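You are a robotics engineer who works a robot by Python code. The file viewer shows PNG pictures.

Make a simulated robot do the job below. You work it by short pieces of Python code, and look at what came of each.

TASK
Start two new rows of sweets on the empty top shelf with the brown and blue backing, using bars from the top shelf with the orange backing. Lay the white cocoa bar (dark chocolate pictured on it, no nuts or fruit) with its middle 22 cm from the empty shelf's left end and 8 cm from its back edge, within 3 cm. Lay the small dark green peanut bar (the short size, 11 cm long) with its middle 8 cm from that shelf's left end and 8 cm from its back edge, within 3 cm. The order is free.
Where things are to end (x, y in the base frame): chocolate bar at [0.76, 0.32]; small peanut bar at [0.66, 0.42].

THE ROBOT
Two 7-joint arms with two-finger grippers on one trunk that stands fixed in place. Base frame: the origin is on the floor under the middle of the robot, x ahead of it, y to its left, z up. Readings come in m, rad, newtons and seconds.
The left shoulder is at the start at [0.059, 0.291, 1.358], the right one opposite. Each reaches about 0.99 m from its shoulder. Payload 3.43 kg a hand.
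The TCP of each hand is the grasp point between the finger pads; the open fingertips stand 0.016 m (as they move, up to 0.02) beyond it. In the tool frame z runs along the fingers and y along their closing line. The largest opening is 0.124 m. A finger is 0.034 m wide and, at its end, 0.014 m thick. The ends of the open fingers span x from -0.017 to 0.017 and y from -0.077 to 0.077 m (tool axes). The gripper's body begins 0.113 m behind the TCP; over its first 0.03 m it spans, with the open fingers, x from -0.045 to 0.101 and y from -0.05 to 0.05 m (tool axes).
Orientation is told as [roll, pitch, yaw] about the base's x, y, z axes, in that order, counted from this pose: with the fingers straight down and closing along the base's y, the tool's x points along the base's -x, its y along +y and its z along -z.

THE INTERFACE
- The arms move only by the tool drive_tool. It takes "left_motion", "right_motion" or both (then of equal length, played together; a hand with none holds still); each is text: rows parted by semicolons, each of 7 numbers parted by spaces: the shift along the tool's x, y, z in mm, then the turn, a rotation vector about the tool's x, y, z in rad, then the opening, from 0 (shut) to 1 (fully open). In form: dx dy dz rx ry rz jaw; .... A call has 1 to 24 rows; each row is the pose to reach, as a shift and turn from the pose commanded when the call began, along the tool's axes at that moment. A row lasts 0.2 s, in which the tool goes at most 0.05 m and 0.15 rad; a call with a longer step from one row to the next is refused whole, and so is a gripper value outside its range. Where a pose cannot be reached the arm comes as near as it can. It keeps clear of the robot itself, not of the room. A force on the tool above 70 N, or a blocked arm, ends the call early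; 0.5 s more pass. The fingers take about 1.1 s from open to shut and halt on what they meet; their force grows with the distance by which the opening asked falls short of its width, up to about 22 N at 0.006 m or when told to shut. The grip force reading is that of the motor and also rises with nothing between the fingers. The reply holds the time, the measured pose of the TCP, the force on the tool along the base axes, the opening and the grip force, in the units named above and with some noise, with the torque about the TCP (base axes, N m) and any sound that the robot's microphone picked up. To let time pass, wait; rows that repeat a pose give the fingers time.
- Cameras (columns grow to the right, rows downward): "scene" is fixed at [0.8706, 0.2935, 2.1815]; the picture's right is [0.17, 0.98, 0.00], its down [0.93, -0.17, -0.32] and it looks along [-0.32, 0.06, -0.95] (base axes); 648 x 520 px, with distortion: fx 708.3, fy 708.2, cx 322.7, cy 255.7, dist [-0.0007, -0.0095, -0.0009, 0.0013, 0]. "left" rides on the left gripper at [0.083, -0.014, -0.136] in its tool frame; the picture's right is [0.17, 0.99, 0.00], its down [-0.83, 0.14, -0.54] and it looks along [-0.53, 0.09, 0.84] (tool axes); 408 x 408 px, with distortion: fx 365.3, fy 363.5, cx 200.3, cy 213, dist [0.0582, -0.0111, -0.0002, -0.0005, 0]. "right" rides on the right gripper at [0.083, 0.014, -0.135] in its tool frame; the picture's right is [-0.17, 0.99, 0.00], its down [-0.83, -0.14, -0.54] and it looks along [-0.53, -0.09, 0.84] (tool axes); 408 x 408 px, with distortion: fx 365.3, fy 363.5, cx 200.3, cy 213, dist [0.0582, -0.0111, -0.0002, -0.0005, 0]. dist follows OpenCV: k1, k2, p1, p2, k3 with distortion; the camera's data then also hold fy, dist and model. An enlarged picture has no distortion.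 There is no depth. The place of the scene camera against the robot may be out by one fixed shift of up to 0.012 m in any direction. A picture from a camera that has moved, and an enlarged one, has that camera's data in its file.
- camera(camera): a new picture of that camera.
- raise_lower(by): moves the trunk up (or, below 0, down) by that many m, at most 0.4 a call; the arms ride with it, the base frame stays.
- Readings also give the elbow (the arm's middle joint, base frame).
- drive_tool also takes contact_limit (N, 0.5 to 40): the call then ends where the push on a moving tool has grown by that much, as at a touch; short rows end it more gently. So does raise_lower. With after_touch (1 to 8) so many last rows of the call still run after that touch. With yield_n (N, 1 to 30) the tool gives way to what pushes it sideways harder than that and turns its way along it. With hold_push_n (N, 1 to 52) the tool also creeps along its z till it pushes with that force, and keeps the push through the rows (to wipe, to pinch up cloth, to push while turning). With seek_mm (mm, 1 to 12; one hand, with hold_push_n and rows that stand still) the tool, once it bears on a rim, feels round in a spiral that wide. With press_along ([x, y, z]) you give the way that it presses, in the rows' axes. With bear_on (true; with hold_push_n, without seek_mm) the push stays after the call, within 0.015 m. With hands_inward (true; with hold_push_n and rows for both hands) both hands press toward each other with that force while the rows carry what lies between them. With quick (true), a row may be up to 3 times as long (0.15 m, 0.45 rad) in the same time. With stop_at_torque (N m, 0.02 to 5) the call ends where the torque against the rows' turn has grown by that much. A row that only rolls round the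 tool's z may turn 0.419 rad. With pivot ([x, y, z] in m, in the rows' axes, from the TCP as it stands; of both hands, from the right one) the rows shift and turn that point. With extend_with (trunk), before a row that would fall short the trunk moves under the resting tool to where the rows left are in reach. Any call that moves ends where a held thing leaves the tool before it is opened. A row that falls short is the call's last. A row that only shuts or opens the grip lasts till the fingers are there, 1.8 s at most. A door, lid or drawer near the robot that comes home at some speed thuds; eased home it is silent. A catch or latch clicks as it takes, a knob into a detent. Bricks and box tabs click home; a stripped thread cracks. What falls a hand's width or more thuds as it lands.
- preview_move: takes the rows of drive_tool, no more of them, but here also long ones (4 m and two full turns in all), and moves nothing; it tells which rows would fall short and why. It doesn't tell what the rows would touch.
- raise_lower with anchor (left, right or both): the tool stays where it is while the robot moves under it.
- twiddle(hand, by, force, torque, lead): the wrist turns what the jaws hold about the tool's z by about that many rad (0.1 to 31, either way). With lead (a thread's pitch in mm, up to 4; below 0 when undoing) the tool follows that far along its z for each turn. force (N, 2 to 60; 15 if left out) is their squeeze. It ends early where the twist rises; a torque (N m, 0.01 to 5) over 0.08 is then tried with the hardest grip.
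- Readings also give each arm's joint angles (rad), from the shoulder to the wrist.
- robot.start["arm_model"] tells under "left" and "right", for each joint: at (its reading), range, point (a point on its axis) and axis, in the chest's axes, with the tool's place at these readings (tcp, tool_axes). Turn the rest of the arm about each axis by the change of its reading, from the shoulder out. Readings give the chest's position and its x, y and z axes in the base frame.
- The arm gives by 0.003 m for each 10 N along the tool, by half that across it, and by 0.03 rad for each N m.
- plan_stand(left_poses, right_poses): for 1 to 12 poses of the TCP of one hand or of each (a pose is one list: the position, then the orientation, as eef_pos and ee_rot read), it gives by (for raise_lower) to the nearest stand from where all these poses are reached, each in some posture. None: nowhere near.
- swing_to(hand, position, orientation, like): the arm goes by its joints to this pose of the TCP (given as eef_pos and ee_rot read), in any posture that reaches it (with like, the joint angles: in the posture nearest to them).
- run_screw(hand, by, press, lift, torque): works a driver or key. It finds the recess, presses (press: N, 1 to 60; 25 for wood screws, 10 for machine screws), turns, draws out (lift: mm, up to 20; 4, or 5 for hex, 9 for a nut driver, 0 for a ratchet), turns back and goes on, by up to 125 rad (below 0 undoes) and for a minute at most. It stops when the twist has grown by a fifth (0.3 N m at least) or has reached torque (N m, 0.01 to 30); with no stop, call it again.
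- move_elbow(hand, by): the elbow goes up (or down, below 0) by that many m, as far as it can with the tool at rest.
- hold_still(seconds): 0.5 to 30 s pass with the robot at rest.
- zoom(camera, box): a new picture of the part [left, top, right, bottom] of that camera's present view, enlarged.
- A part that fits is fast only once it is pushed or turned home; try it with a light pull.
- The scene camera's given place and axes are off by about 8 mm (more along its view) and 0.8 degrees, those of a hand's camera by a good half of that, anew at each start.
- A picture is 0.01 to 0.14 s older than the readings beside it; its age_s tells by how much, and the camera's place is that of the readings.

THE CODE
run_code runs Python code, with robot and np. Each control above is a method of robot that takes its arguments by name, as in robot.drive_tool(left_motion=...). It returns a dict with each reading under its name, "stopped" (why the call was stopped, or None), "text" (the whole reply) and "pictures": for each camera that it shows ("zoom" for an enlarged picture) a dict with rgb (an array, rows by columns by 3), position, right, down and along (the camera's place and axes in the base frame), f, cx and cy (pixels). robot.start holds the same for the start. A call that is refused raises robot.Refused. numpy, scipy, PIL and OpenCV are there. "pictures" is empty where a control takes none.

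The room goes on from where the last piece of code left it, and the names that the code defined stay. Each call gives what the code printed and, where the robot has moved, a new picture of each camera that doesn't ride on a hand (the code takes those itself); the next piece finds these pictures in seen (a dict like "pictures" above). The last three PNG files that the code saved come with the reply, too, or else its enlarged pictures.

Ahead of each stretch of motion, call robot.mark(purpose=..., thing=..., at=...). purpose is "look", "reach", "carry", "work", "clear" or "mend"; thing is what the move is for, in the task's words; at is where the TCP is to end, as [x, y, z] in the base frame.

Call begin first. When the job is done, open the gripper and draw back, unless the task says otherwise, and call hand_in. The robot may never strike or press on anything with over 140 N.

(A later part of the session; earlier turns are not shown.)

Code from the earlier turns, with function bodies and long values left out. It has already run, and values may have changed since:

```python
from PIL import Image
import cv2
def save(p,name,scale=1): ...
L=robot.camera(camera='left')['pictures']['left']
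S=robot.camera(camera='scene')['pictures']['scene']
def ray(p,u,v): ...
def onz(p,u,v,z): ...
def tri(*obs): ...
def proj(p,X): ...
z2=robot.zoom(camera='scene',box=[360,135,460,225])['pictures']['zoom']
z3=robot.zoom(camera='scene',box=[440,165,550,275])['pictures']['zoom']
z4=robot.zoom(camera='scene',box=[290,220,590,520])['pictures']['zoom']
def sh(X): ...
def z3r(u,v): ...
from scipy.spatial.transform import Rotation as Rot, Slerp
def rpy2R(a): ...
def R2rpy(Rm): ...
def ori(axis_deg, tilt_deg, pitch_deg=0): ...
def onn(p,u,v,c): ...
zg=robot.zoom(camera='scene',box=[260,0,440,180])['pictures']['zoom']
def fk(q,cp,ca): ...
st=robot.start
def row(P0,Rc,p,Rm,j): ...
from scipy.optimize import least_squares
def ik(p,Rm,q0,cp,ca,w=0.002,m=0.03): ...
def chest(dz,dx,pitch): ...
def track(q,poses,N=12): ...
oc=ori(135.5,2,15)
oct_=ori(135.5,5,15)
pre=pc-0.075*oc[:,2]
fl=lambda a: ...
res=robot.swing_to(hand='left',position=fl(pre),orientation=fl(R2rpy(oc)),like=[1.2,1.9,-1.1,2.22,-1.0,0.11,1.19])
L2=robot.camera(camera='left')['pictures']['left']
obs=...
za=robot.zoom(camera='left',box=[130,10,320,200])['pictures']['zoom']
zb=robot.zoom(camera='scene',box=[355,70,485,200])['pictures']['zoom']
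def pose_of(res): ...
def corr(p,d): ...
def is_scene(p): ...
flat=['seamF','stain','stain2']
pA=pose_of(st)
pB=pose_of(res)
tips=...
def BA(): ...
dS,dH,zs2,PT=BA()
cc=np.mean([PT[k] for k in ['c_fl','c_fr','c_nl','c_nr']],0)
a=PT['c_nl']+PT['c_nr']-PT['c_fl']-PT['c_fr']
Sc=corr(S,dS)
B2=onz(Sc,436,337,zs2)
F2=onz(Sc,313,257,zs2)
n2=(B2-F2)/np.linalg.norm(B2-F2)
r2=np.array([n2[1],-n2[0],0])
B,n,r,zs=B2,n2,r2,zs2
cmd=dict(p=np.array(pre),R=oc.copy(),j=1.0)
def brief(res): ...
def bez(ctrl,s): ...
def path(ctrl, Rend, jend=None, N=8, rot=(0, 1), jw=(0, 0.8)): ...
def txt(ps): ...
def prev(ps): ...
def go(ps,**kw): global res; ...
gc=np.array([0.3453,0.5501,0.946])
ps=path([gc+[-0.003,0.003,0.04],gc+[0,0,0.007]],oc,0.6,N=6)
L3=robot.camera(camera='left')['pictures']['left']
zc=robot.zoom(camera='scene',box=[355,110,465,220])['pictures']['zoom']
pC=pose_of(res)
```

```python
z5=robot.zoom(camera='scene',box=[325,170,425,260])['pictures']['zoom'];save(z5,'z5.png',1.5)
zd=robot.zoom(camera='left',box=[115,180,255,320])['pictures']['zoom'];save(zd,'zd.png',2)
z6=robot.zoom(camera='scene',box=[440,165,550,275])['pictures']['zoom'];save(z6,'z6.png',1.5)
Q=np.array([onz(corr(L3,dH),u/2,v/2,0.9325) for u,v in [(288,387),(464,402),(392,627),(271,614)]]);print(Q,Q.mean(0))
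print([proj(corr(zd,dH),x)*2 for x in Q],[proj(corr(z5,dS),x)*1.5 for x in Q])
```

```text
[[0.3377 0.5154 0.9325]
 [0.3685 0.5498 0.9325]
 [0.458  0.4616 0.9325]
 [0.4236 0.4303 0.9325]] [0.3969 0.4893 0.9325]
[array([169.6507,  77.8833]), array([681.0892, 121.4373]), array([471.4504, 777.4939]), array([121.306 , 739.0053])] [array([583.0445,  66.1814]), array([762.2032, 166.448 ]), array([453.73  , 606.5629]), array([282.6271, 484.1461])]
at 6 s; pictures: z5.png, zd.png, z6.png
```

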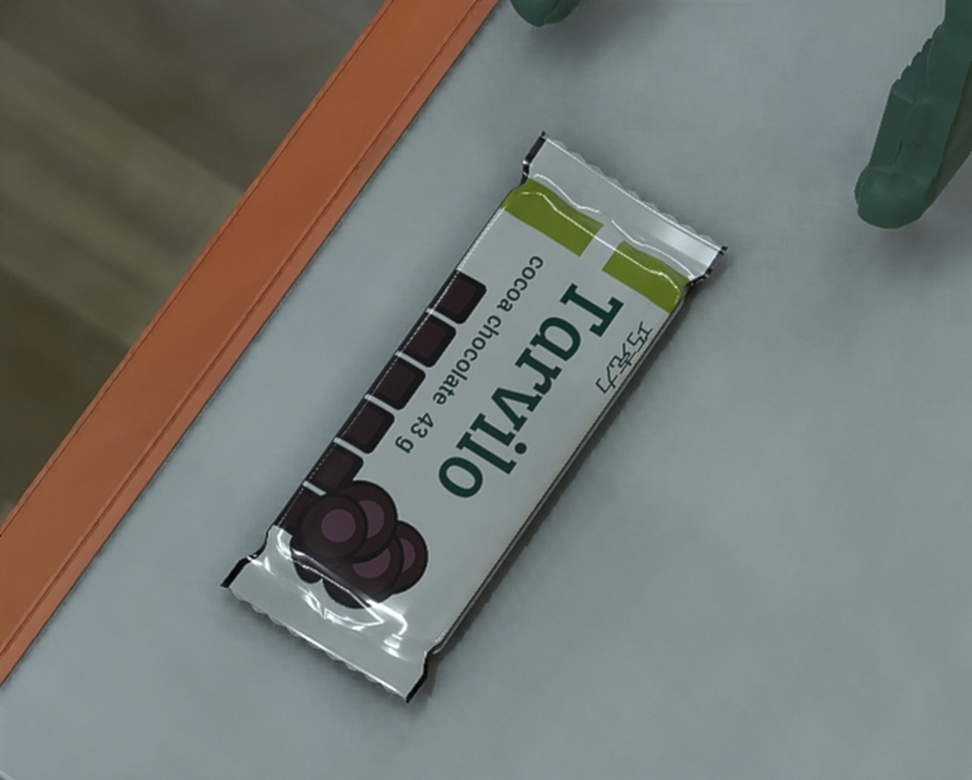

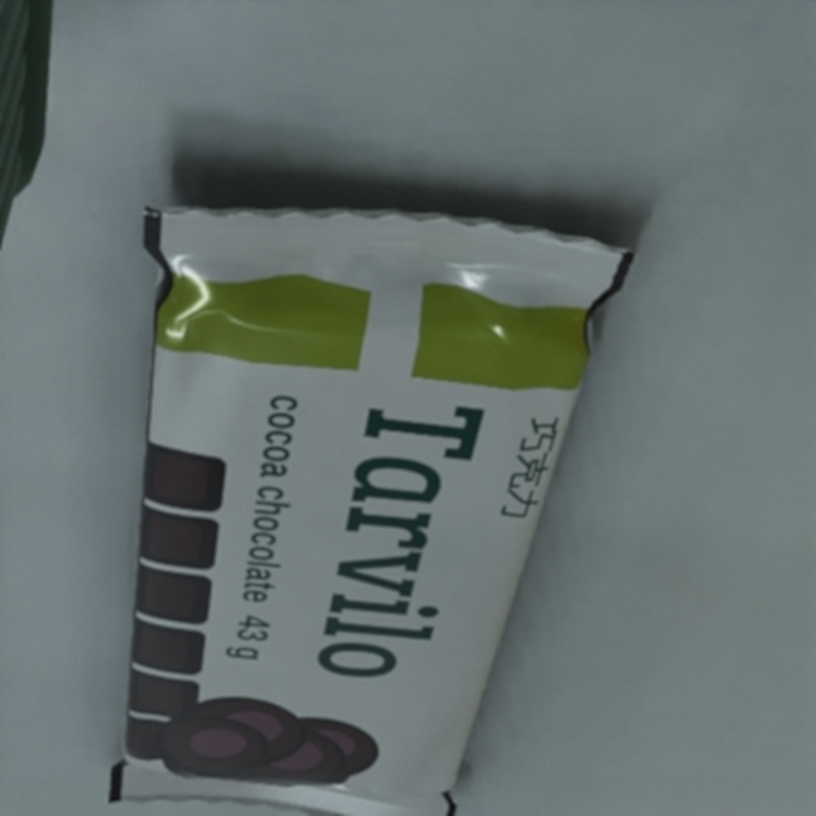

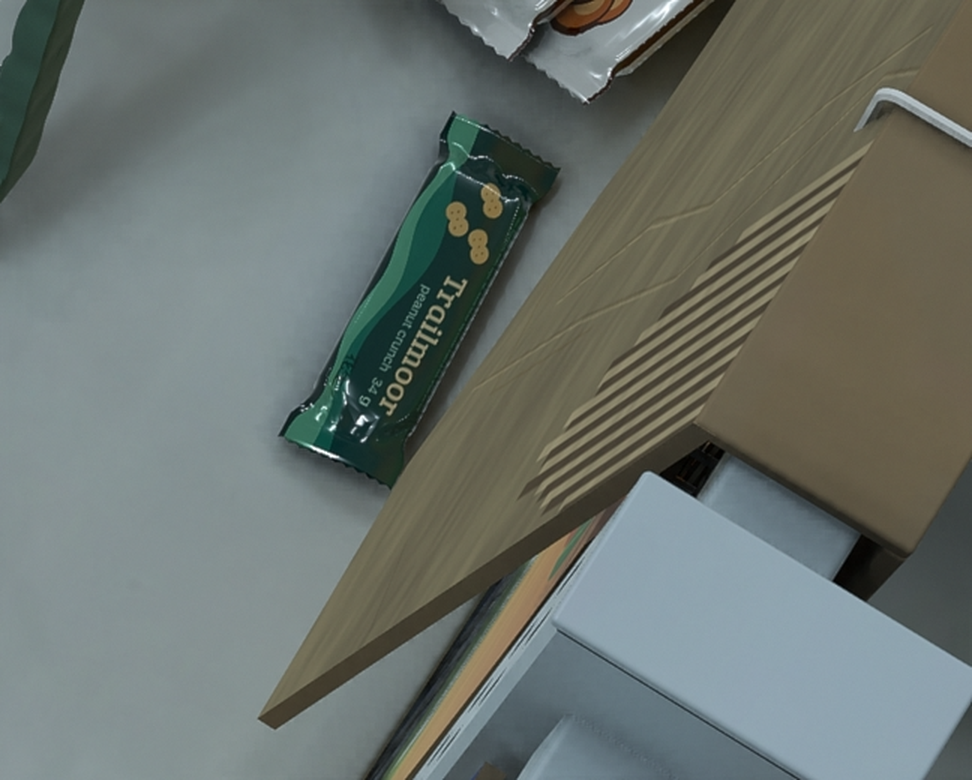

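```python
import time
z5b=robot.zoom(camera='scene',box=[325,170,425,260])['pictures']['zoom'];save(z5b,'z5.png',1.5)
L4=robot.camera(camera='left')['pictures']['left'];save(L4,'l4.png',2)
zd=robot.zoom(camera='left',box=[105,200,245,340])['pictures']['zoom'];save(zd,'zd.png',2)
z5c=robot.zoom(camera='scene',box=[325,170,425,260])['pictures']['zoom']
df=lambda a,b:(np.abs(a['rgb'].astype(int)-b['rgb']).max(2)>40).sum()
print(df(z5,z5b),df(z5b,z5c))
```

```text
0 0
at 6 s; pictures: z5.png, l4.png, zd.png
```

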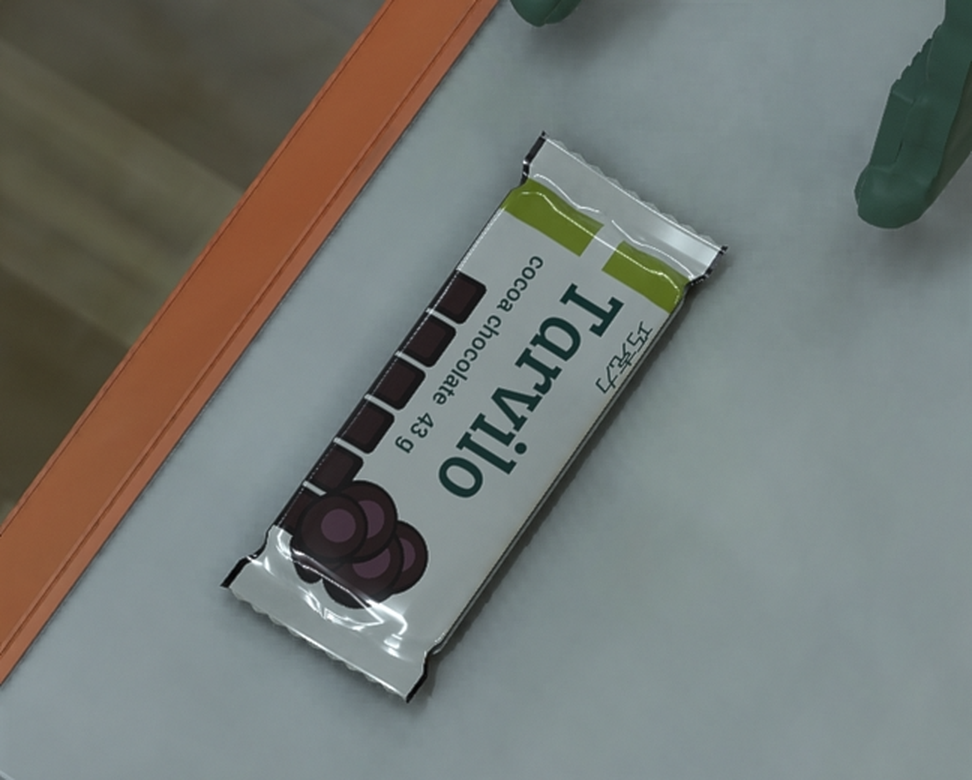

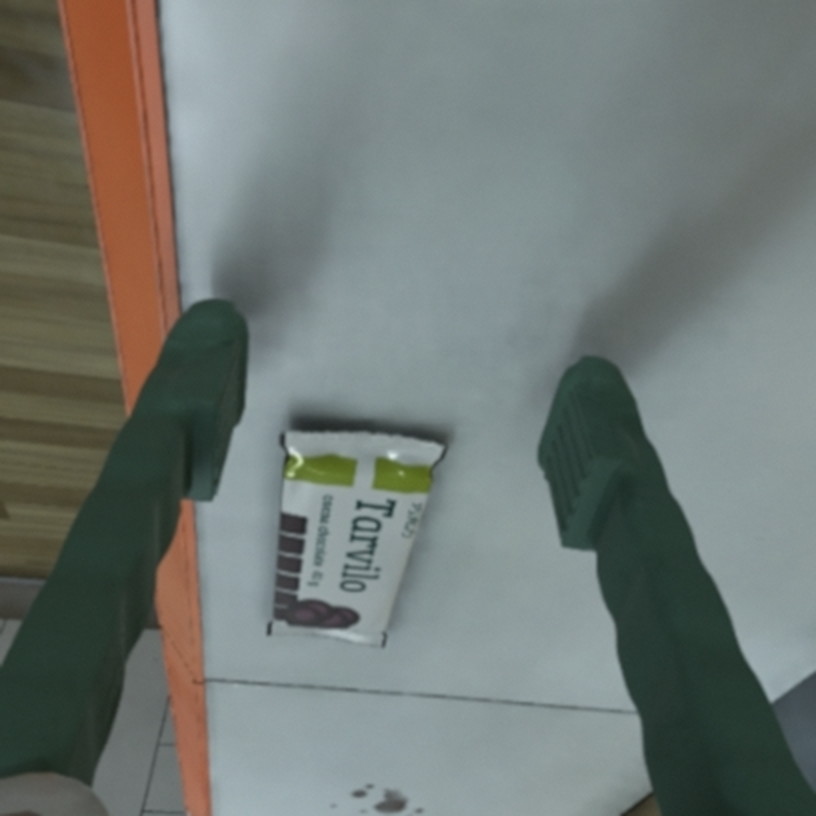

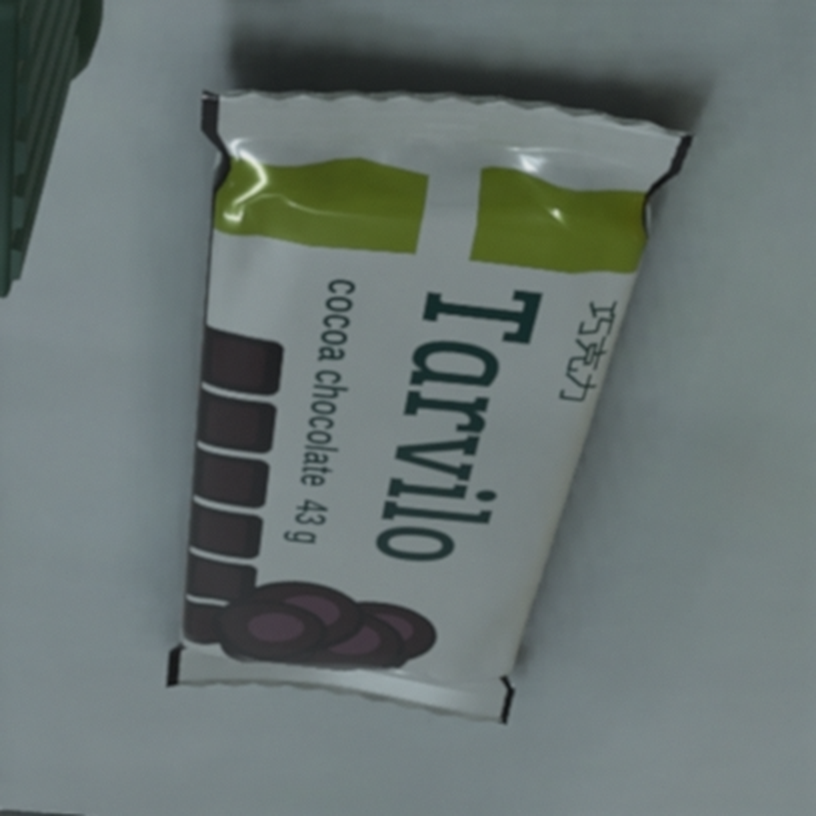

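```python
obs['seamF'].append((L4,102.5,339.7));obs['stain'].append((L4,179.5,397))
obs['d_nl']=[(zd,203/2,92/2),(z5,542/1.5,132/1.5)]
obs['d_nr']=[(zd,693/2,136/2),(z5,728/1.5,248/1.5)]
obs['d_fl']=[(zd,167/2,686/2),(z5,221/1.5,585/1.5)]
obs['d_fr']=[(zd,507/2,723/2),(z5,409/1.5,703/1.5)]
obs['d_o']=[(zd,415/2,543/2),(z5,461/1.5,478/1.5)]
obs['d_gb']=[(zd,417/2,254/2),(z5,581/1.5,257/1.5)]
dS,dH,zs,PT=BA()
for k in PT: print(k,PT[k],sh(PT[k]))
cc=np.mean([PT[k] for k in ['d_fl','d_fr','d_nl','d_nr']],0);a=PT['d_nl']+PT['d_nr']-PT['d_fl']-PT['d_fr']
print(cc,sh(cc),np.degrees(np.arctan2(a[1],a[0])))
print('tcp',sh(pC[0]))
for u,v in [(158,0),(177,300),(204,680),(132,0),(155,330),(60,0),(125,410)]: print(sh(onz(corr(L4,dH),u/2,v/2,zs)))
for u,v in [(500,0),(0,688),(478,0),(0,655),(388,0),(0,535)]: print('S',sh(onz(corr(z5,dS),u/1.5,v/1.5,zs)))
for u,v in [(276,0),(255,553)]: print('L2',sh(onz(corr(L2,dH),u/2,v/2,zs)))
for u,v in [(622,0),(266,263)]: print('L',sh(onz(corr(L,dH),u/2,v/2,zs)))
for a_,b_ in [((213,330),(286,420)),((590,387),(570,584))]:
    X,e=tri((corr(L4,dH),a_[0]/2,a_[1]/2),(corr(zc,dS),b_[0]/1.5,b_[1]/1.5));print(sh(X),e,pC[1].T@(X-pC[0]))
```

```text
cost 40.31690640190905 113 scene [ 0.0027 -0.0095 -0.0221 -0.0204 -0.002   0.0048] hand [ 0.0002  0.0041 -0.0062  0.0097 -0.0026 -0.0032] tip [0.0721 0.0145] zs 0.9214046201552214 0.002158018895613595
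seamF [0.4684 0.3467 0.9215] [ 0.0005 -0.2729  0.9215]
stain [0.6455 0.3026 0.9212] [ 0.1579 -0.1805  0.9212]
c_fl [0.377  0.485  0.9304] [-0.1616 -0.2381  0.9304]
c_fr [0.4108 0.5189 0.9311] [-0.1612 -0.1902  0.9311]
o [0.3626 0.5411 0.9336] [-0.2111 -0.2081  0.9336]
g [0.4628 0.6431 0.929 ] [-0.2109 -0.0651  0.929 ]
c_nl [0.2858 0.5759 0.9331] [-0.2903 -0.237   0.9331]
c_nr [0.3197 0.6101 0.9321] [-0.29   -0.1888  0.9321]
stain2 [0.6982 0.3141 0.9215] [ 0.1875 -0.1354  0.9215]
gb [0.3167 0.5773 0.9336] [-0.2692 -0.2143  0.9336]
d_nl [0.3508 0.5017 0.9311] [-0.192  -0.2445  0.9311]
d_nr [0.3846 0.5363 0.9294] [-0.192  -0.1961  0.9294]
d_fl [0.4425 0.411  0.9277] [-0.063  -0.2451  0.9277]
d_fr [0.4768 0.4458 0.9288] [-0.0628 -0.1962  0.9288]
d_o [0.4282 0.4672 0.9306] [-0.1125 -0.215   0.9306]
d_gb [0.3819 0.5038 0.9315] [-0.1712 -0.2213  0.9315]
[0.4137 0.4737 0.9293] [-0.1275 -0.2205  0.9293] 135.42821472335874
tcp [-0.2283 -0.2138  0.9542]
[-0.2936 -0.271   0.9214]
[-0.2258 -0.2725  0.9214]
[-0.0009 -0.2738  0.9214]
[-0.2928 -0.2756  0.9214]
[-0.2149 -0.2788  0.9214]
[-0.2905 -0.2883  0.9214]
[-0.1827 -0.2899  0.9214]
S [-0.218  -0.2711  0.9214]
S [-0.0177 -0.2727  0.9214]
S [-0.2152 -0.2753  0.9214]
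S [-0.024  -0.277   0.9214]
S [-0.2037 -0.2923  0.9214]
S [-0.0472 -0.2928  0.9214]
L2 [-0.2902 -0.269   0.9214]
L2 [ 0.0029 -0.2711  0.9214]
L [-0.2266 -0.2687  0.9214]
L [ 0.0018 -0.2719  0.9214]
[-0.2225 -0.2627  0.9272] [0.0001, 0.0001] [ 0.0007 -0.0498  0.026 ]
[-0.2235 -0.1687  0.9327] [0.0023, 0.0023] [0.0013 0.0443 0.0234]
at 6 s; pictures: none, as the robot has not moved
```

```python
def W(rr,nn,z): 
    p=B+rr*r+nn*n;p=p.copy();p[2]=z;return p
gc=W(-0.1335,-0.219,0.945)
robot.mark(purpose='reach',thing='white cocoa bar',at=fl(gc))
ps=path([W(-0.205,-0.219,0.966),W(-0.145,-0.219,0.968),W(-0.1335,-0.219,0.953)],oc,0.53,N=6,jw=(0.3,0.9))
go(ps)
L5=robot.camera(camera='left')['pictures']['left'];save(L5,'l5.png',2)
ze=robot.zoom(camera='scene',box=[320,160,430,270])['pictures']['zoom'];save(ze,'ze.png',1.5);pD=pose_of(res)
```

```text
{'stopped': None, 't': 7.3, 'left_eef_pos': [0.4105, 0.4774, 0.9532], 'left_ee_rot': [0.038, -0.258, -0.79], 'left_ft_force': [-0.3, 0.9, 0.3], 'left_wrist_torque': [-0.02, -0.01, -0.01], 'left_opening': 0.0662, 'left_finger_force': 0.1, 'left_joint angles': [1.131, 1.482, -1.014, 2.108, -1.112, -0.169, 1.328], 'left_elbow': [0.1129, 0.6734, 1.3224]}
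  >> left joints allow a turn about the tool's z of: [4.189, -1.571]
at 7 s; pictures: scene, l5.png, ze.png
```

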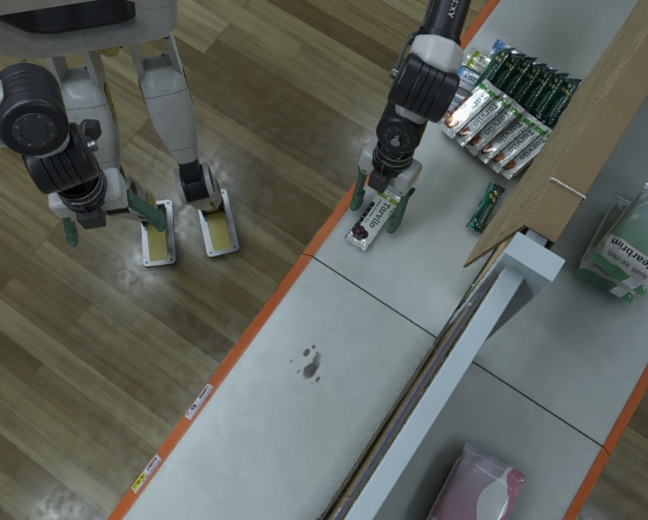

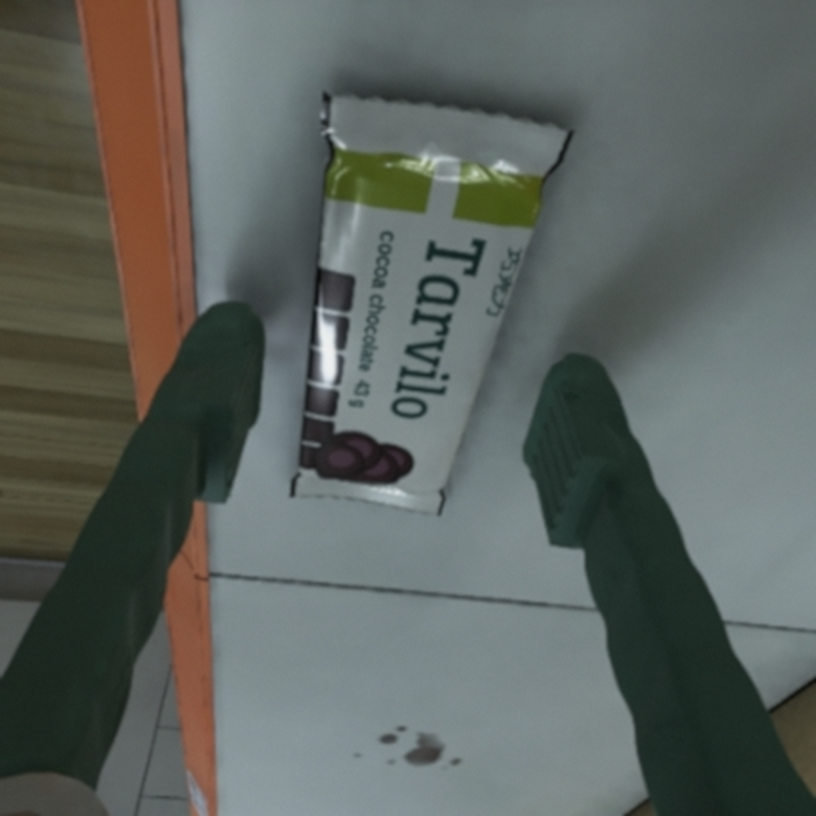

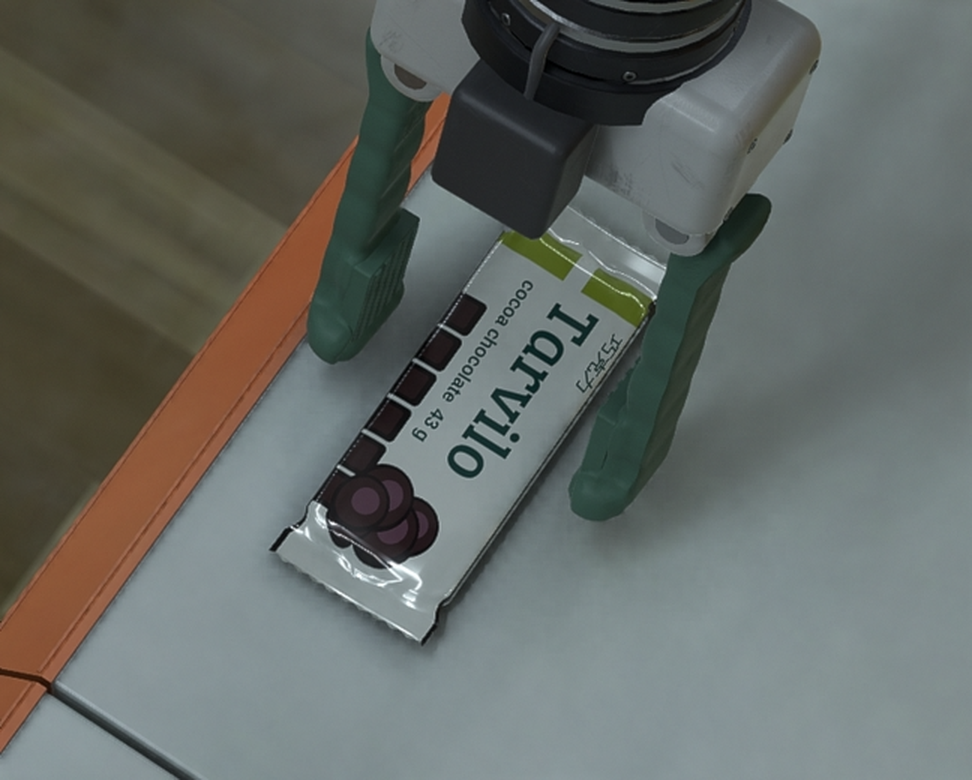

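```python
p0=cmd['p'].copy()
ps=[(p0+[0,0,-0.0016*i]+n*min(i,4)*0.00025,oc,0.53) for i in range(1,12)]
go(ps,contact_limit=2.5)
L6=robot.camera(camera='left')['pictures']['left'];save(L6,'l6.png',2)
```

```text
{'stopped': "stopped in row 8 (left hand): the force on the tool changed by as much as was asked; the commanded pose now lies on the row's line, as far along as the tool got", 't': 9.4, 'left_eef_pos': [0.4117, 0.4808, 0.9449], 'left_ee_rot': [0.038, -0.26, -0.79], 'left_ft_force': [0.9, -0.8, 0.5], 'left_wrist_torque': [-0.03, -0.05, 0.03], 'left_opening': 0.0662, 'left_finger_force': 0.0, 'left_joint angles': [1.112, 1.477, -1.023, 2.093, -1.084, -0.18, 1.307], 'left_elbow': [0.1151, 0.6677, 1.3236]}
  >> left joints allow a turn about the tool's z of: [4.189, -1.571]
  >> stopped in row 8 (left hand): the force on the tool changed by as much as was asked; the commanded pose now lies on the row's line, as far along as the tool got
at 9 s; pictures: scene, l6.png
```

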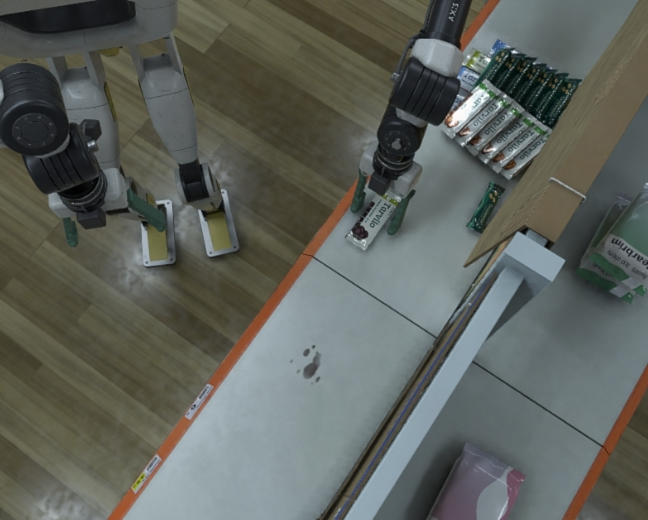

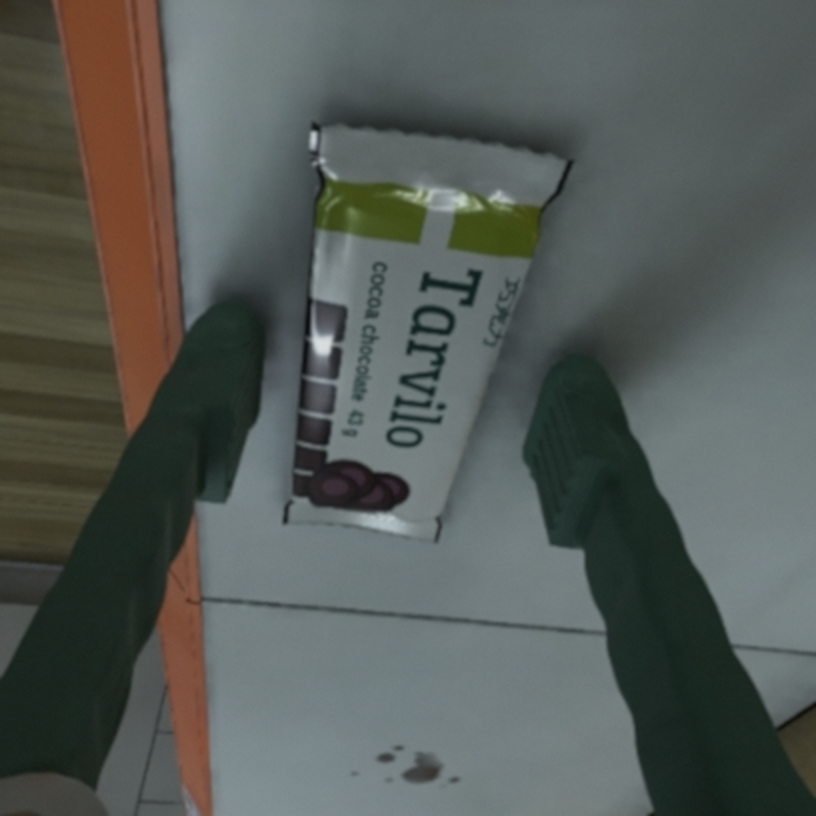

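```python
go([(cmd['p'],cmd['R'],0.24)])
L7=robot.camera(camera='left')['pictures']['left'];save(L7,'l7.png',2)
zf=robot.zoom(camera='scene',box=[320,160,430,270])['pictures']['zoom'];save(zf,'zf.png',1.5);pG=pose_of(res)
```

```text
{'stopped': None, 't': 10.2, 'left_eef_pos': [0.4115, 0.4808, 0.9448], 'left_ee_rot': [0.038, -0.258, -0.79], 'left_ft_force': [-1.2, 0.2, 0.6], 'left_wrist_torque': [0.01, 0.01, -0.01], 'left_opening': 0.045, 'left_finger_force': 22.5, 'left_joint angles': [1.112, 1.477, -1.023, 2.093, -1.084, -0.18, 1.307], 'left_elbow': [0.1113, 0.6707, 1.3186]}
  >> left joints allow a turn about the tool's z of: [4.189, -1.571]
at 10 s; pictures: scene, l7.png, zf.png
```

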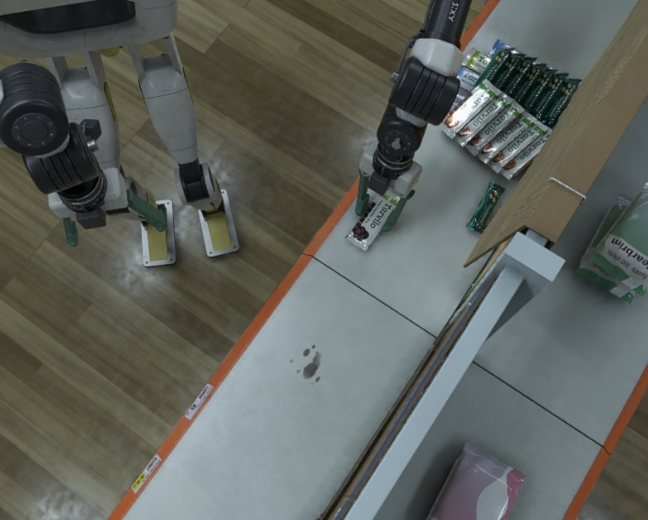

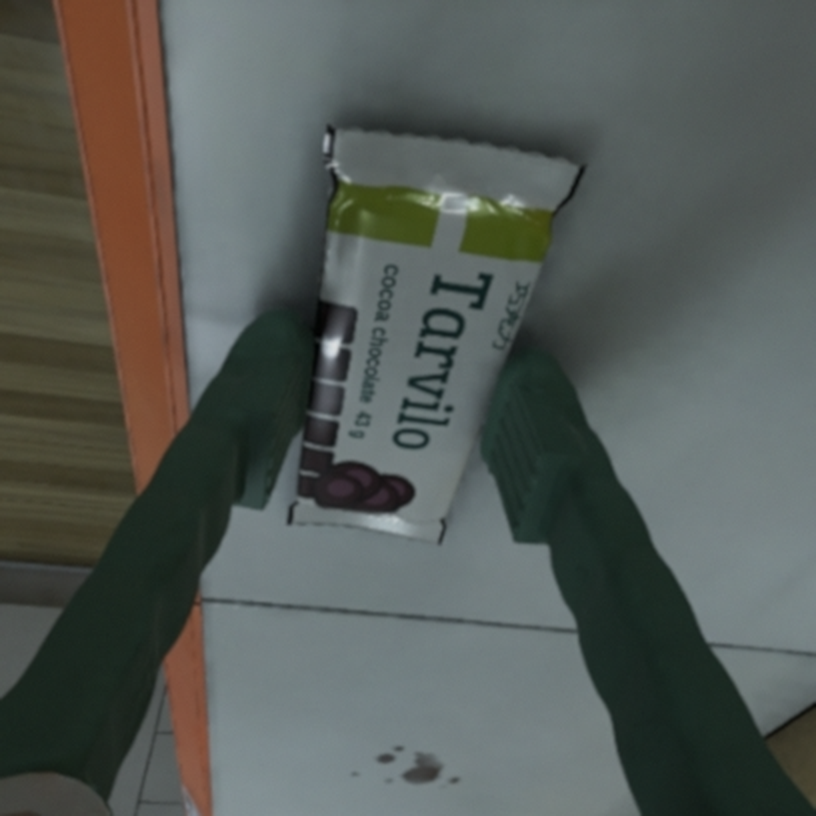

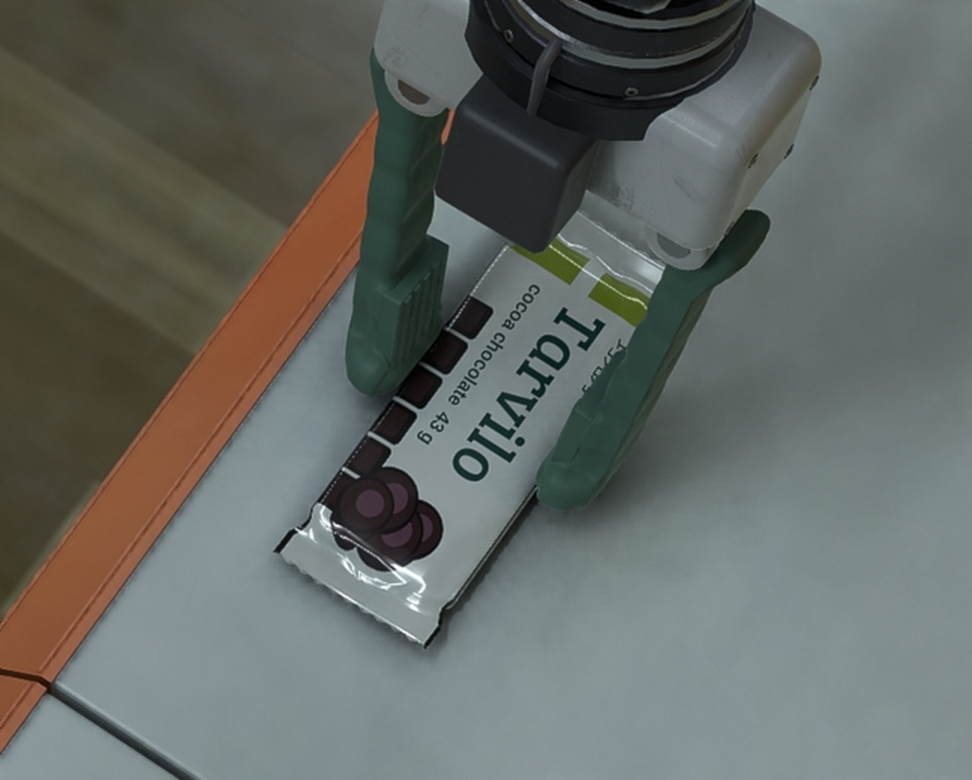

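```python
print('cam',sh(corr(S,dS)['position']))
for nm,pp,u,v in [('flap tip',z3,260,718),('flap far',z3,735,0),('root',z3,697,422),('post',z3,553,624),('brown front',z4,330,535),('brown front2',z4,180,765)]:
    print(nm,[sh(onz(corr(pp,dS),u/1.5,v/1.5,z)) for z in (0.923,1.15,1.25,1.42)])
oct_=ori(135.6,3,15)
tc=W(0.217,-0.084,0.945)
ps=path([W(-0.134,-0.217,1.04),W(0.0,-0.20,1.0),W(0.205,-0.10,1.03),tc+[0,0,0.010]],oct_,None,N=15)
print(np.array([sh(p[0]) for p in ps]));prev(ps+[(tc-[0,0,0.005],oct_,0.24)])
q=np.array(res['left_joint angles']);cp,ca=res['chest position'],res['chest axes']
for p_,o,_ in ps[2::3]:
    q,e=ik(p_,o,q,cp,ca);print(q.round(2),round(e,4),[sh(x).round(3) for x in fk(q,cp,ca)[2][3:6]])
```

```text
cam [ 0.322  -0.0284  2.2055]
flap tip [array([-0.1419, -0.0282,  0.923 ]), array([-0.0598, -0.0282,  1.15  ]), array([-0.0236, -0.0282,  1.25  ]), array([ 0.0379, -0.0283,  1.42  ])]
flap far [array([-0.3961, -0.0256,  0.923 ]), array([-0.269 , -0.0261,  1.15  ]), array([-0.213 , -0.0263,  1.25  ]), array([-0.1178, -0.0267,  1.42  ])]
root [array([-0.2805,  0.027 ,  0.923 ]), array([-0.1739,  0.0172,  1.15  ]), array([-0.1269,  0.0129,  1.25  ]), array([-0.047 ,  0.0056,  1.42  ])]
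post [array([-0.2085,  0.0233,  0.923 ]), array([-0.1146,  0.0142,  1.15  ]), array([-0.0733,  0.0101,  1.25  ]), array([-0.0029,  0.0033,  1.42  ])]
brown front [array([0.1937, 0.0011, 0.923 ]), array([ 0.2164, -0.0041,  1.15  ]), array([ 0.2264, -0.0064,  1.25  ]), array([ 0.2434, -0.0103,  1.42  ])]
brown front2 [array([ 0.3726, -0.0007,  0.923 ]), array([ 0.3636, -0.0056,  1.15  ]), array([ 0.3597, -0.0078,  1.25  ]), array([ 0.353 , -0.0114,  1.42  ])]
[[-0.1331 -0.2167  0.9561]
 [-0.1273 -0.2158  0.9737]
 [-0.1102 -0.2125  0.9911]
 [-0.0831 -0.206   1.0022]
 [-0.0508 -0.1971  1.008 ]
 [-0.0157 -0.1862  1.0107]
 [ 0.0208 -0.1738  1.0113]
 [ 0.0576 -0.1602  1.0103]
 [ 0.0934 -0.146   1.0078]
 [ 0.1271 -0.1316  1.0038]
 [ 0.1576 -0.1176  0.998 ]
 [ 0.1834 -0.1048  0.9897]
 [ 0.2028 -0.0941  0.9784]
 [ 0.2137 -0.087   0.9652]
 [ 0.217  -0.084   0.955 ]]
every row is in reach
[ 1.23  1.43 -0.95  2.11 -1.27 -0.13  1.4 ] 0.0 [array([-0.464, -0.278,  1.318]), array([-0.195, -0.214,  1.304]), array([-0.173, -0.221,  1.228])]
[ 1.5   1.16 -1.08  1.92 -1.44 -0.16  1.47] 0.0 [array([-0.371, -0.237,  1.293]), array([-0.1  , -0.186,  1.324]), array([-0.079, -0.196,  1.247])]
[ 1.66  0.87 -1.2   1.54 -1.44 -0.2   1.38] 0.0 [array([-0.258, -0.218,  1.29 ]), array([ 0.007, -0.145,  1.32 ]), array([ 0.03 , -0.157,  1.244])]
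[ 1.74  0.61 -1.3   1.07 -1.35 -0.18  1.18] 0.0 [array([-0.154, -0.23 ,  1.296]), array([ 0.094, -0.108,  1.302]), array([ 0.12 , -0.117,  1.226])]
[ 1.75  0.45 -1.38  0.75 -1.25 -0.11  1.02] 0.0 [array([-0.098, -0.251,  1.291]), array([ 0.129, -0.093,  1.268]), array([ 0.154, -0.096,  1.191])]
at 10 s; pictures: scene
```

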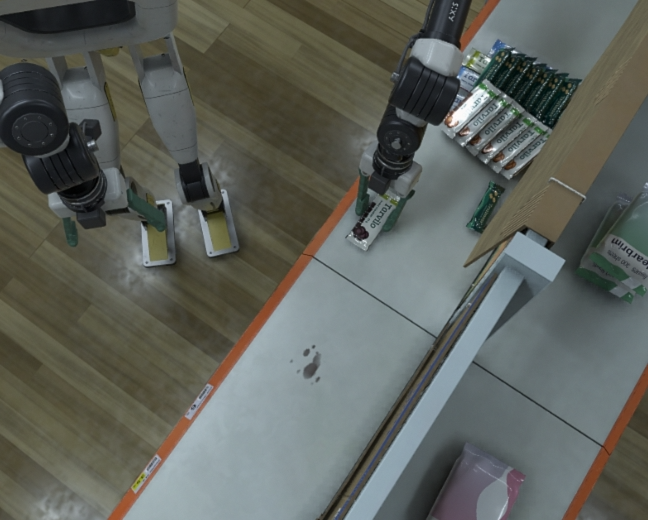

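```python
oct_=ori(135.4,4,15)
ps=path([W(-0.134,-0.217,1.03),W(0.0,-0.20,0.99),W(0.205,-0.10,1.02),tc+[0,0,0.010]],oct_,None,N=15)
robot.mark(purpose='carry',thing='white cocoa bar',at=fl(tc))
go(ps)
L8=robot.camera(camera='left')['pictures']['left'];save(L8,'l8.png',2)
zh=robot.zoom(camera='scene',box=[260,260,460,460])['pictures']['zoom'];save(zh,'zh.png',1.5);print(sh(pose_of(res)[0]))
```

```text
{'stopped': None, 't': 13.7, 'left_eef_pos': [0.7537, 0.3315, 0.9538], 'left_ee_rot': [0.072, -0.262, -0.792], 'left_ft_force': [-0.1, 0.2, -0.4], 'left_wrist_torque': [-0.01, -0.04, -0.02], 'left_opening': 0.045, 'left_finger_force': 22.3, 'left_joint angles': [1.805, 0.476, -1.56, 0.827, -1.175, -0.007, 1.124], 'left_elbow': [0.4127, 0.4398, 1.3051]}
  >> left joints allow a turn about the tool's z of: [4.712, -2.094]
[ 0.215  -0.0842  0.9538]
at 14 s; pictures: scene, l8.png, zh.png
```

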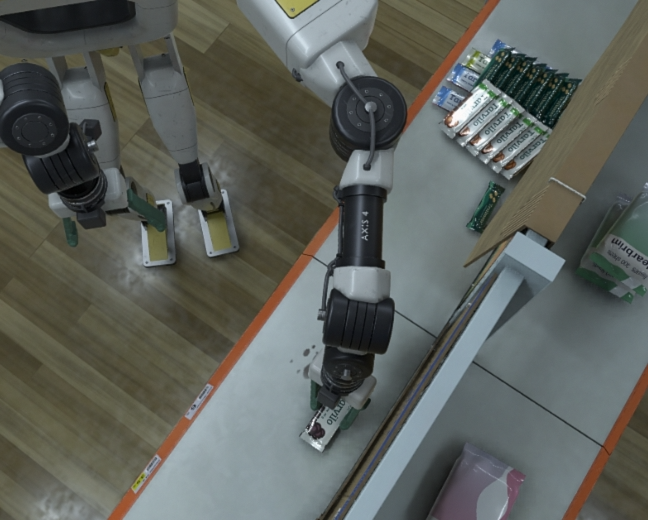

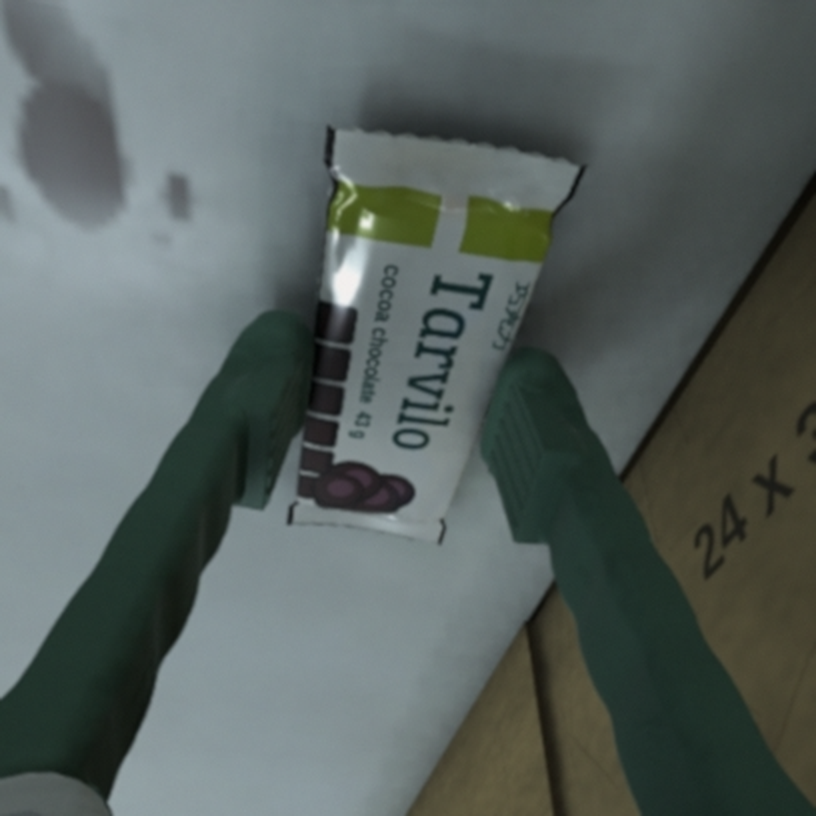

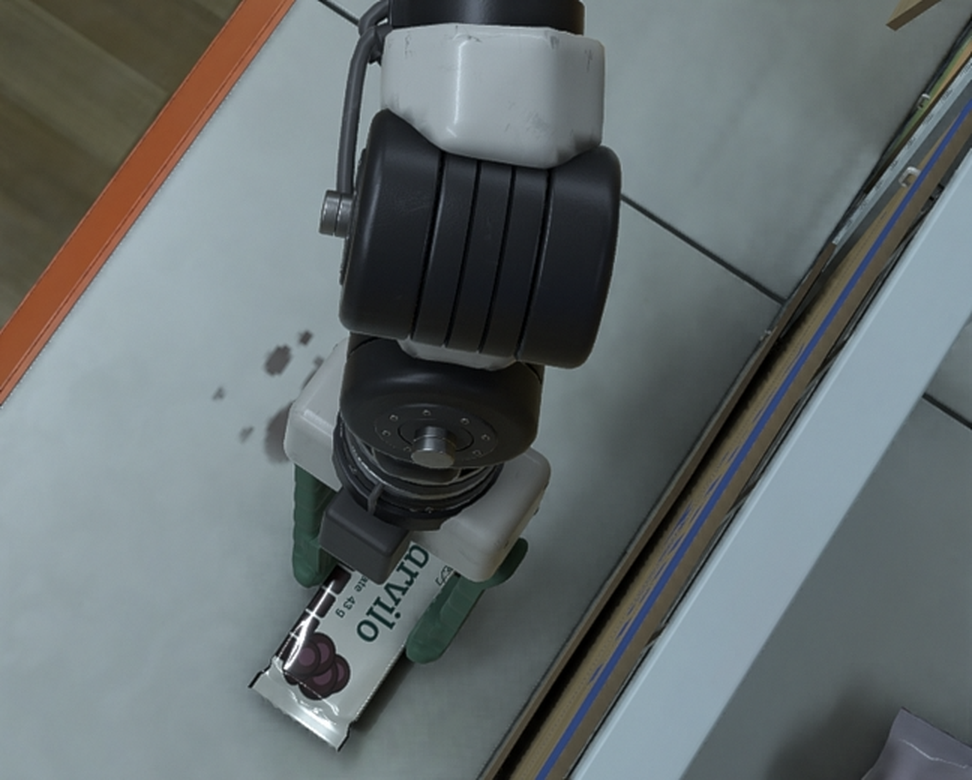

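```python
for u,v in [(815,172),(622,478),(408,815)]: print('back edge',sh(onz(corr(L8,dH),u/2,v/2,0.9225)))
p0=cmd['p'].copy()
ps=[(p0+[0,0,-0.0016*i],oct_,0.24) for i in range(1,11)]
go(ps,contact_limit=2.5)
L9=robot.camera(camera='left')['pictures']['left'];save(L9,'l9.png',2);print(sh(pose_of(res)[0]))
```

```text
back edge [ 0.1625 -0.0009  0.9225]
back edge [ 0.2708 -0.0009  0.9225]
back edge [ 0.6542 -0.0065  0.9225]
{'stopped': "stopped in row 9 (left hand): the force on the tool changed by as much as was asked; the commanded pose now lies on the row's line, as far along as the tool got", 't': 15.9, 'left_eef_pos': [0.7547, 0.3306, 0.9442], 'left_ee_rot': [0.071, -0.262, -0.792], 'left_ft_force': [-0.2, 0.3, -0.2], 'left_wrist_torque': [-0.03, 0.0, 0.04], 'left_opening': 0.045, 'left_finger_force': 21.6, 'left_joint angles': [1.789, 0.466, -1.564, 0.805, -1.159, -0.003, 1.112], 'left_elbow': [0.4142, 0.4354, 1.2984]}
  >> left joints allow a turn about the tool's z of: [4.712, -2.269]
  >> stopped in row 9 (left hand): the force on the tool changed by as much as was asked; the commanded pose now lies on the row's line, as far along as the tool got
[ 0.2163 -0.0841  0.9442]
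at 16 s; pictures: scene, l9.png
```

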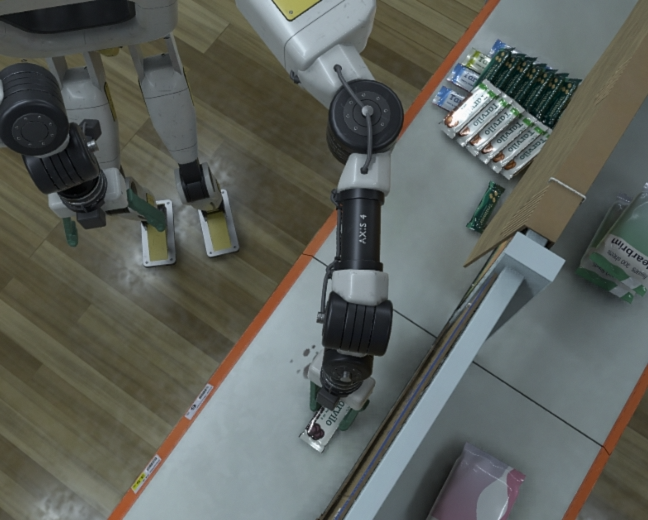

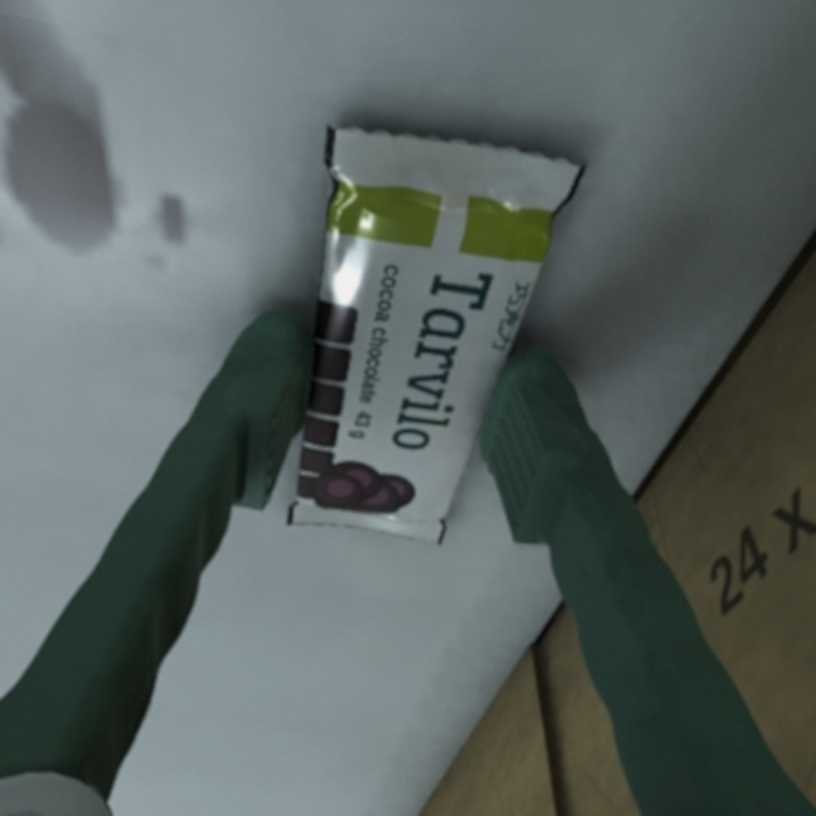

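```python
G=np.array([onz(corr(z6,dS),u/1.5,v/1.5,0.930) for u,v in [(453,111),(560,168),(392,490),(279,434)]])
gcen=G.mean(0);a=G[0]+G[1]-G[2]-G[3];gang=np.degrees(np.arctan2(a[1],a[0]));print(gcen,sh(gcen),gang,np.linalg.norm(a)/2,[sh(x) for x in G])
def cyl(c,a,rad,h):
    u=np.cross(a,[0.3,0.5,0.8]);u/=np.linalg.norm(u);v=np.cross(a,u)
    return np.array([c+s*h*a+rad*(np.cos(t)*u+np.sin(t)*v) for s in(-1,1) for t in np.linspace(0,2*np.pi,40)])
def body(q,cp,ca):
    T,RT,pts,axs=fk(q,cp,ca)
    box=np.array([T+RT@[x,y,z] for x in(-0.025,0.025) for y in(-0.052,0.052) for z in(-0.1,-0.15)]+[T+RT@[x,y,-0.1] for x in(-0.017,0.017) for y in(-0.058,0.058)])
    cam=np.array([T+RT@[x,y,z] for x in(0.06,0.115) for y in(-0.04,0.012) for z in(-0.12,-0.17)])
    return dict(j5=cyl(pts[4],axs[4],0.043,0.046),j6=np.r_[cyl(pts[5],axs[5],0.037,0.042),cyl(pts[5],axs[5],0.008,0.053)],box=box,cam=cam,elbow=cyl(pts[3],axs[3],0.05,0.06))
Sn=robot.zoom(camera='scene',box=[260,260,460,460])['pictures']['zoom']
im=cv2.resize(Sn['rgb'],None,fx=1.5,fy=1.5)
cp,ca=res['chest position'],res['chest axes']
for k,P in body(res['left_joint angles'],cp,ca).items():
    for X in P: cv2.circle(im,tuple(int(x) for x in proj(corr(Sn,dS),X)*1.5),2,(255,0,0),-1)
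Image.fromarray(im).save('ov.png')
for tilt in (4,6,8,10):
  for pit in (0,8):
    for seed in ([1.55,1.61,-1.45,1.71,-1.06,-0.06,0.95],[2.2,1.5,-2.2,1.74,-1.0,-0.1,1.1]):
        o=ori(140.5,tilt,pit);p_=gcen-0.015*o[:,2];p_[2]=0.946
        q,e=ik(p_,o,np.array(seed),cp,ca)
        print(tilt,pit,q.round(2),round(e,4),{k:tuple(max((sh(X) for X in P),key=lambda s:s[1])[1:].round(3).tolist()) for k,P in body(q,cp,ca).items() if k in('j5','j6','box')})
```

```text
[0.4318 0.6909 0.93  ] [-0.2665 -0.0527  0.93  ] 140.32074877820156 0.10789404740792469 [array([-0.3194, -0.0735,  0.93  ]), array([-0.3211, -0.0407,  0.93  ]), array([-0.2143, -0.0316,  0.93  ]), array([-0.2111, -0.0649,  0.93  ])]
4 0 [ 1.62  1.42 -1.45  1.48 -1.31 -0.09  0.94] 0.0 {'j5': (-0.008, 1.273), 'j6': (-0.015, 1.189), 'box': (-0.002, 1.05)}
4 0 [ 2.23  1.39 -2.21  1.52 -1.17  0.01  1.01] 0.0 {'j5': (-0.014, 1.271), 'j6': (-0.016, 1.194), 'box': (-0.002, 1.05)}
4 8 [ 1.56  1.51 -1.45  1.52 -1.16  0.02  0.89] 0.0 {'j5': (-0.018, 1.269), 'j6': (-0.018, 1.19), 'box': (-0.003, 1.051)}
4 8 [ 2.23  1.49 -2.18  1.53 -1.09  0.06  0.92] 0.0 {'j5': (-0.021, 1.264), 'j6': (-0.018, 1.19), 'box': (-0.003, 1.051)}
6 0 [ 1.61  1.43 -1.45  1.53 -1.29 -0.12  0.97] 0.0 {'j5': (-0.018, 1.272), 'j6': (-0.025, 1.188), 'box': (-0.006, 1.052)}
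6 0 [ 2.23  1.41 -2.21  1.56 -1.16 -0.04  1.02] 0.0 {'j5': (-0.023, 1.27), 'j6': (-0.025, 1.188), 'box': (-0.006, 1.052)}
6 8 [ 1.56  1.52 -1.45  1.57 -1.12 -0.01  0.91] 0.0 {'j5': (-0.028, 1.269), 'j6': (-0.027, 1.19), 'box': (-0.007, 1.053)}
6 8 [ 2.24  1.52 -2.18  1.57 -1.07  0.01  0.93] 0.0 {'j5': (-0.03, 1.263), 'j6': (-0.027, 1.19), 'box': (-0.007, 1.053)}
8 0 [ 1.59  1.45 -1.45  1.58 -1.26 -0.16  0.99] 0.0 {'j5': (-0.027, 1.272), 'j6': (-0.034, 1.188), 'box': (-0.01, 1.053)}
8 0 [ 2.24  1.43 -2.2   1.6  -1.15 -0.09  1.04] 0.0 {'j5': (-0.032, 1.269), 'j6': (-0.034, 1.187), 'box': (-0.01, 1.053)}
8 8 [ 1.55  1.54 -1.46  1.61 -1.09 -0.05  0.93] 0.0 {'j5': (-0.038, 1.268), 'j6': (-0.036, 1.19), 'box': (-0.012, 1.054)}
8 8 [ 2.24  1.54 -2.17  1.61 -1.06 -0.04  0.94] 0.0 {'j5': (-0.038, 1.269), 'j6': (-0.036, 1.19), 'box': (-0.012, 1.054)}
10 0 [ 1.58  1.47 -1.45  1.62 -1.23 -0.2   1.01] 0.0 {'j5': (-0.036, 1.271), 'j6': (-0.043, 1.187), 'box': (-0.014, 1.055)}
10 0 [ 2.24  1.45 -2.2   1.64 -1.14 -0.14  1.05] 0.0 {'j5': (-0.04, 1.267), 'j6': (-0.044, 1.186), 'box': (-0.014, 1.055)}
10 8 [ 1.54  1.56 -1.46  1.65 -1.05 -0.09  0.94] 0.0 {'j5': (-0.047, 1.266), 'j6': (-0.045, 1.189), 'box': (-0.016, 1.056)}
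10 8 [ 2.24  1.56 -2.17  1.65 -1.04 -0.08  0.95] 0.0 {'j5': (-0.047, 1.267), 'j6': (-0.045, 1.189), 'box': (-0.016, 1.056)}
at 16 s; pictures: ov.png
```

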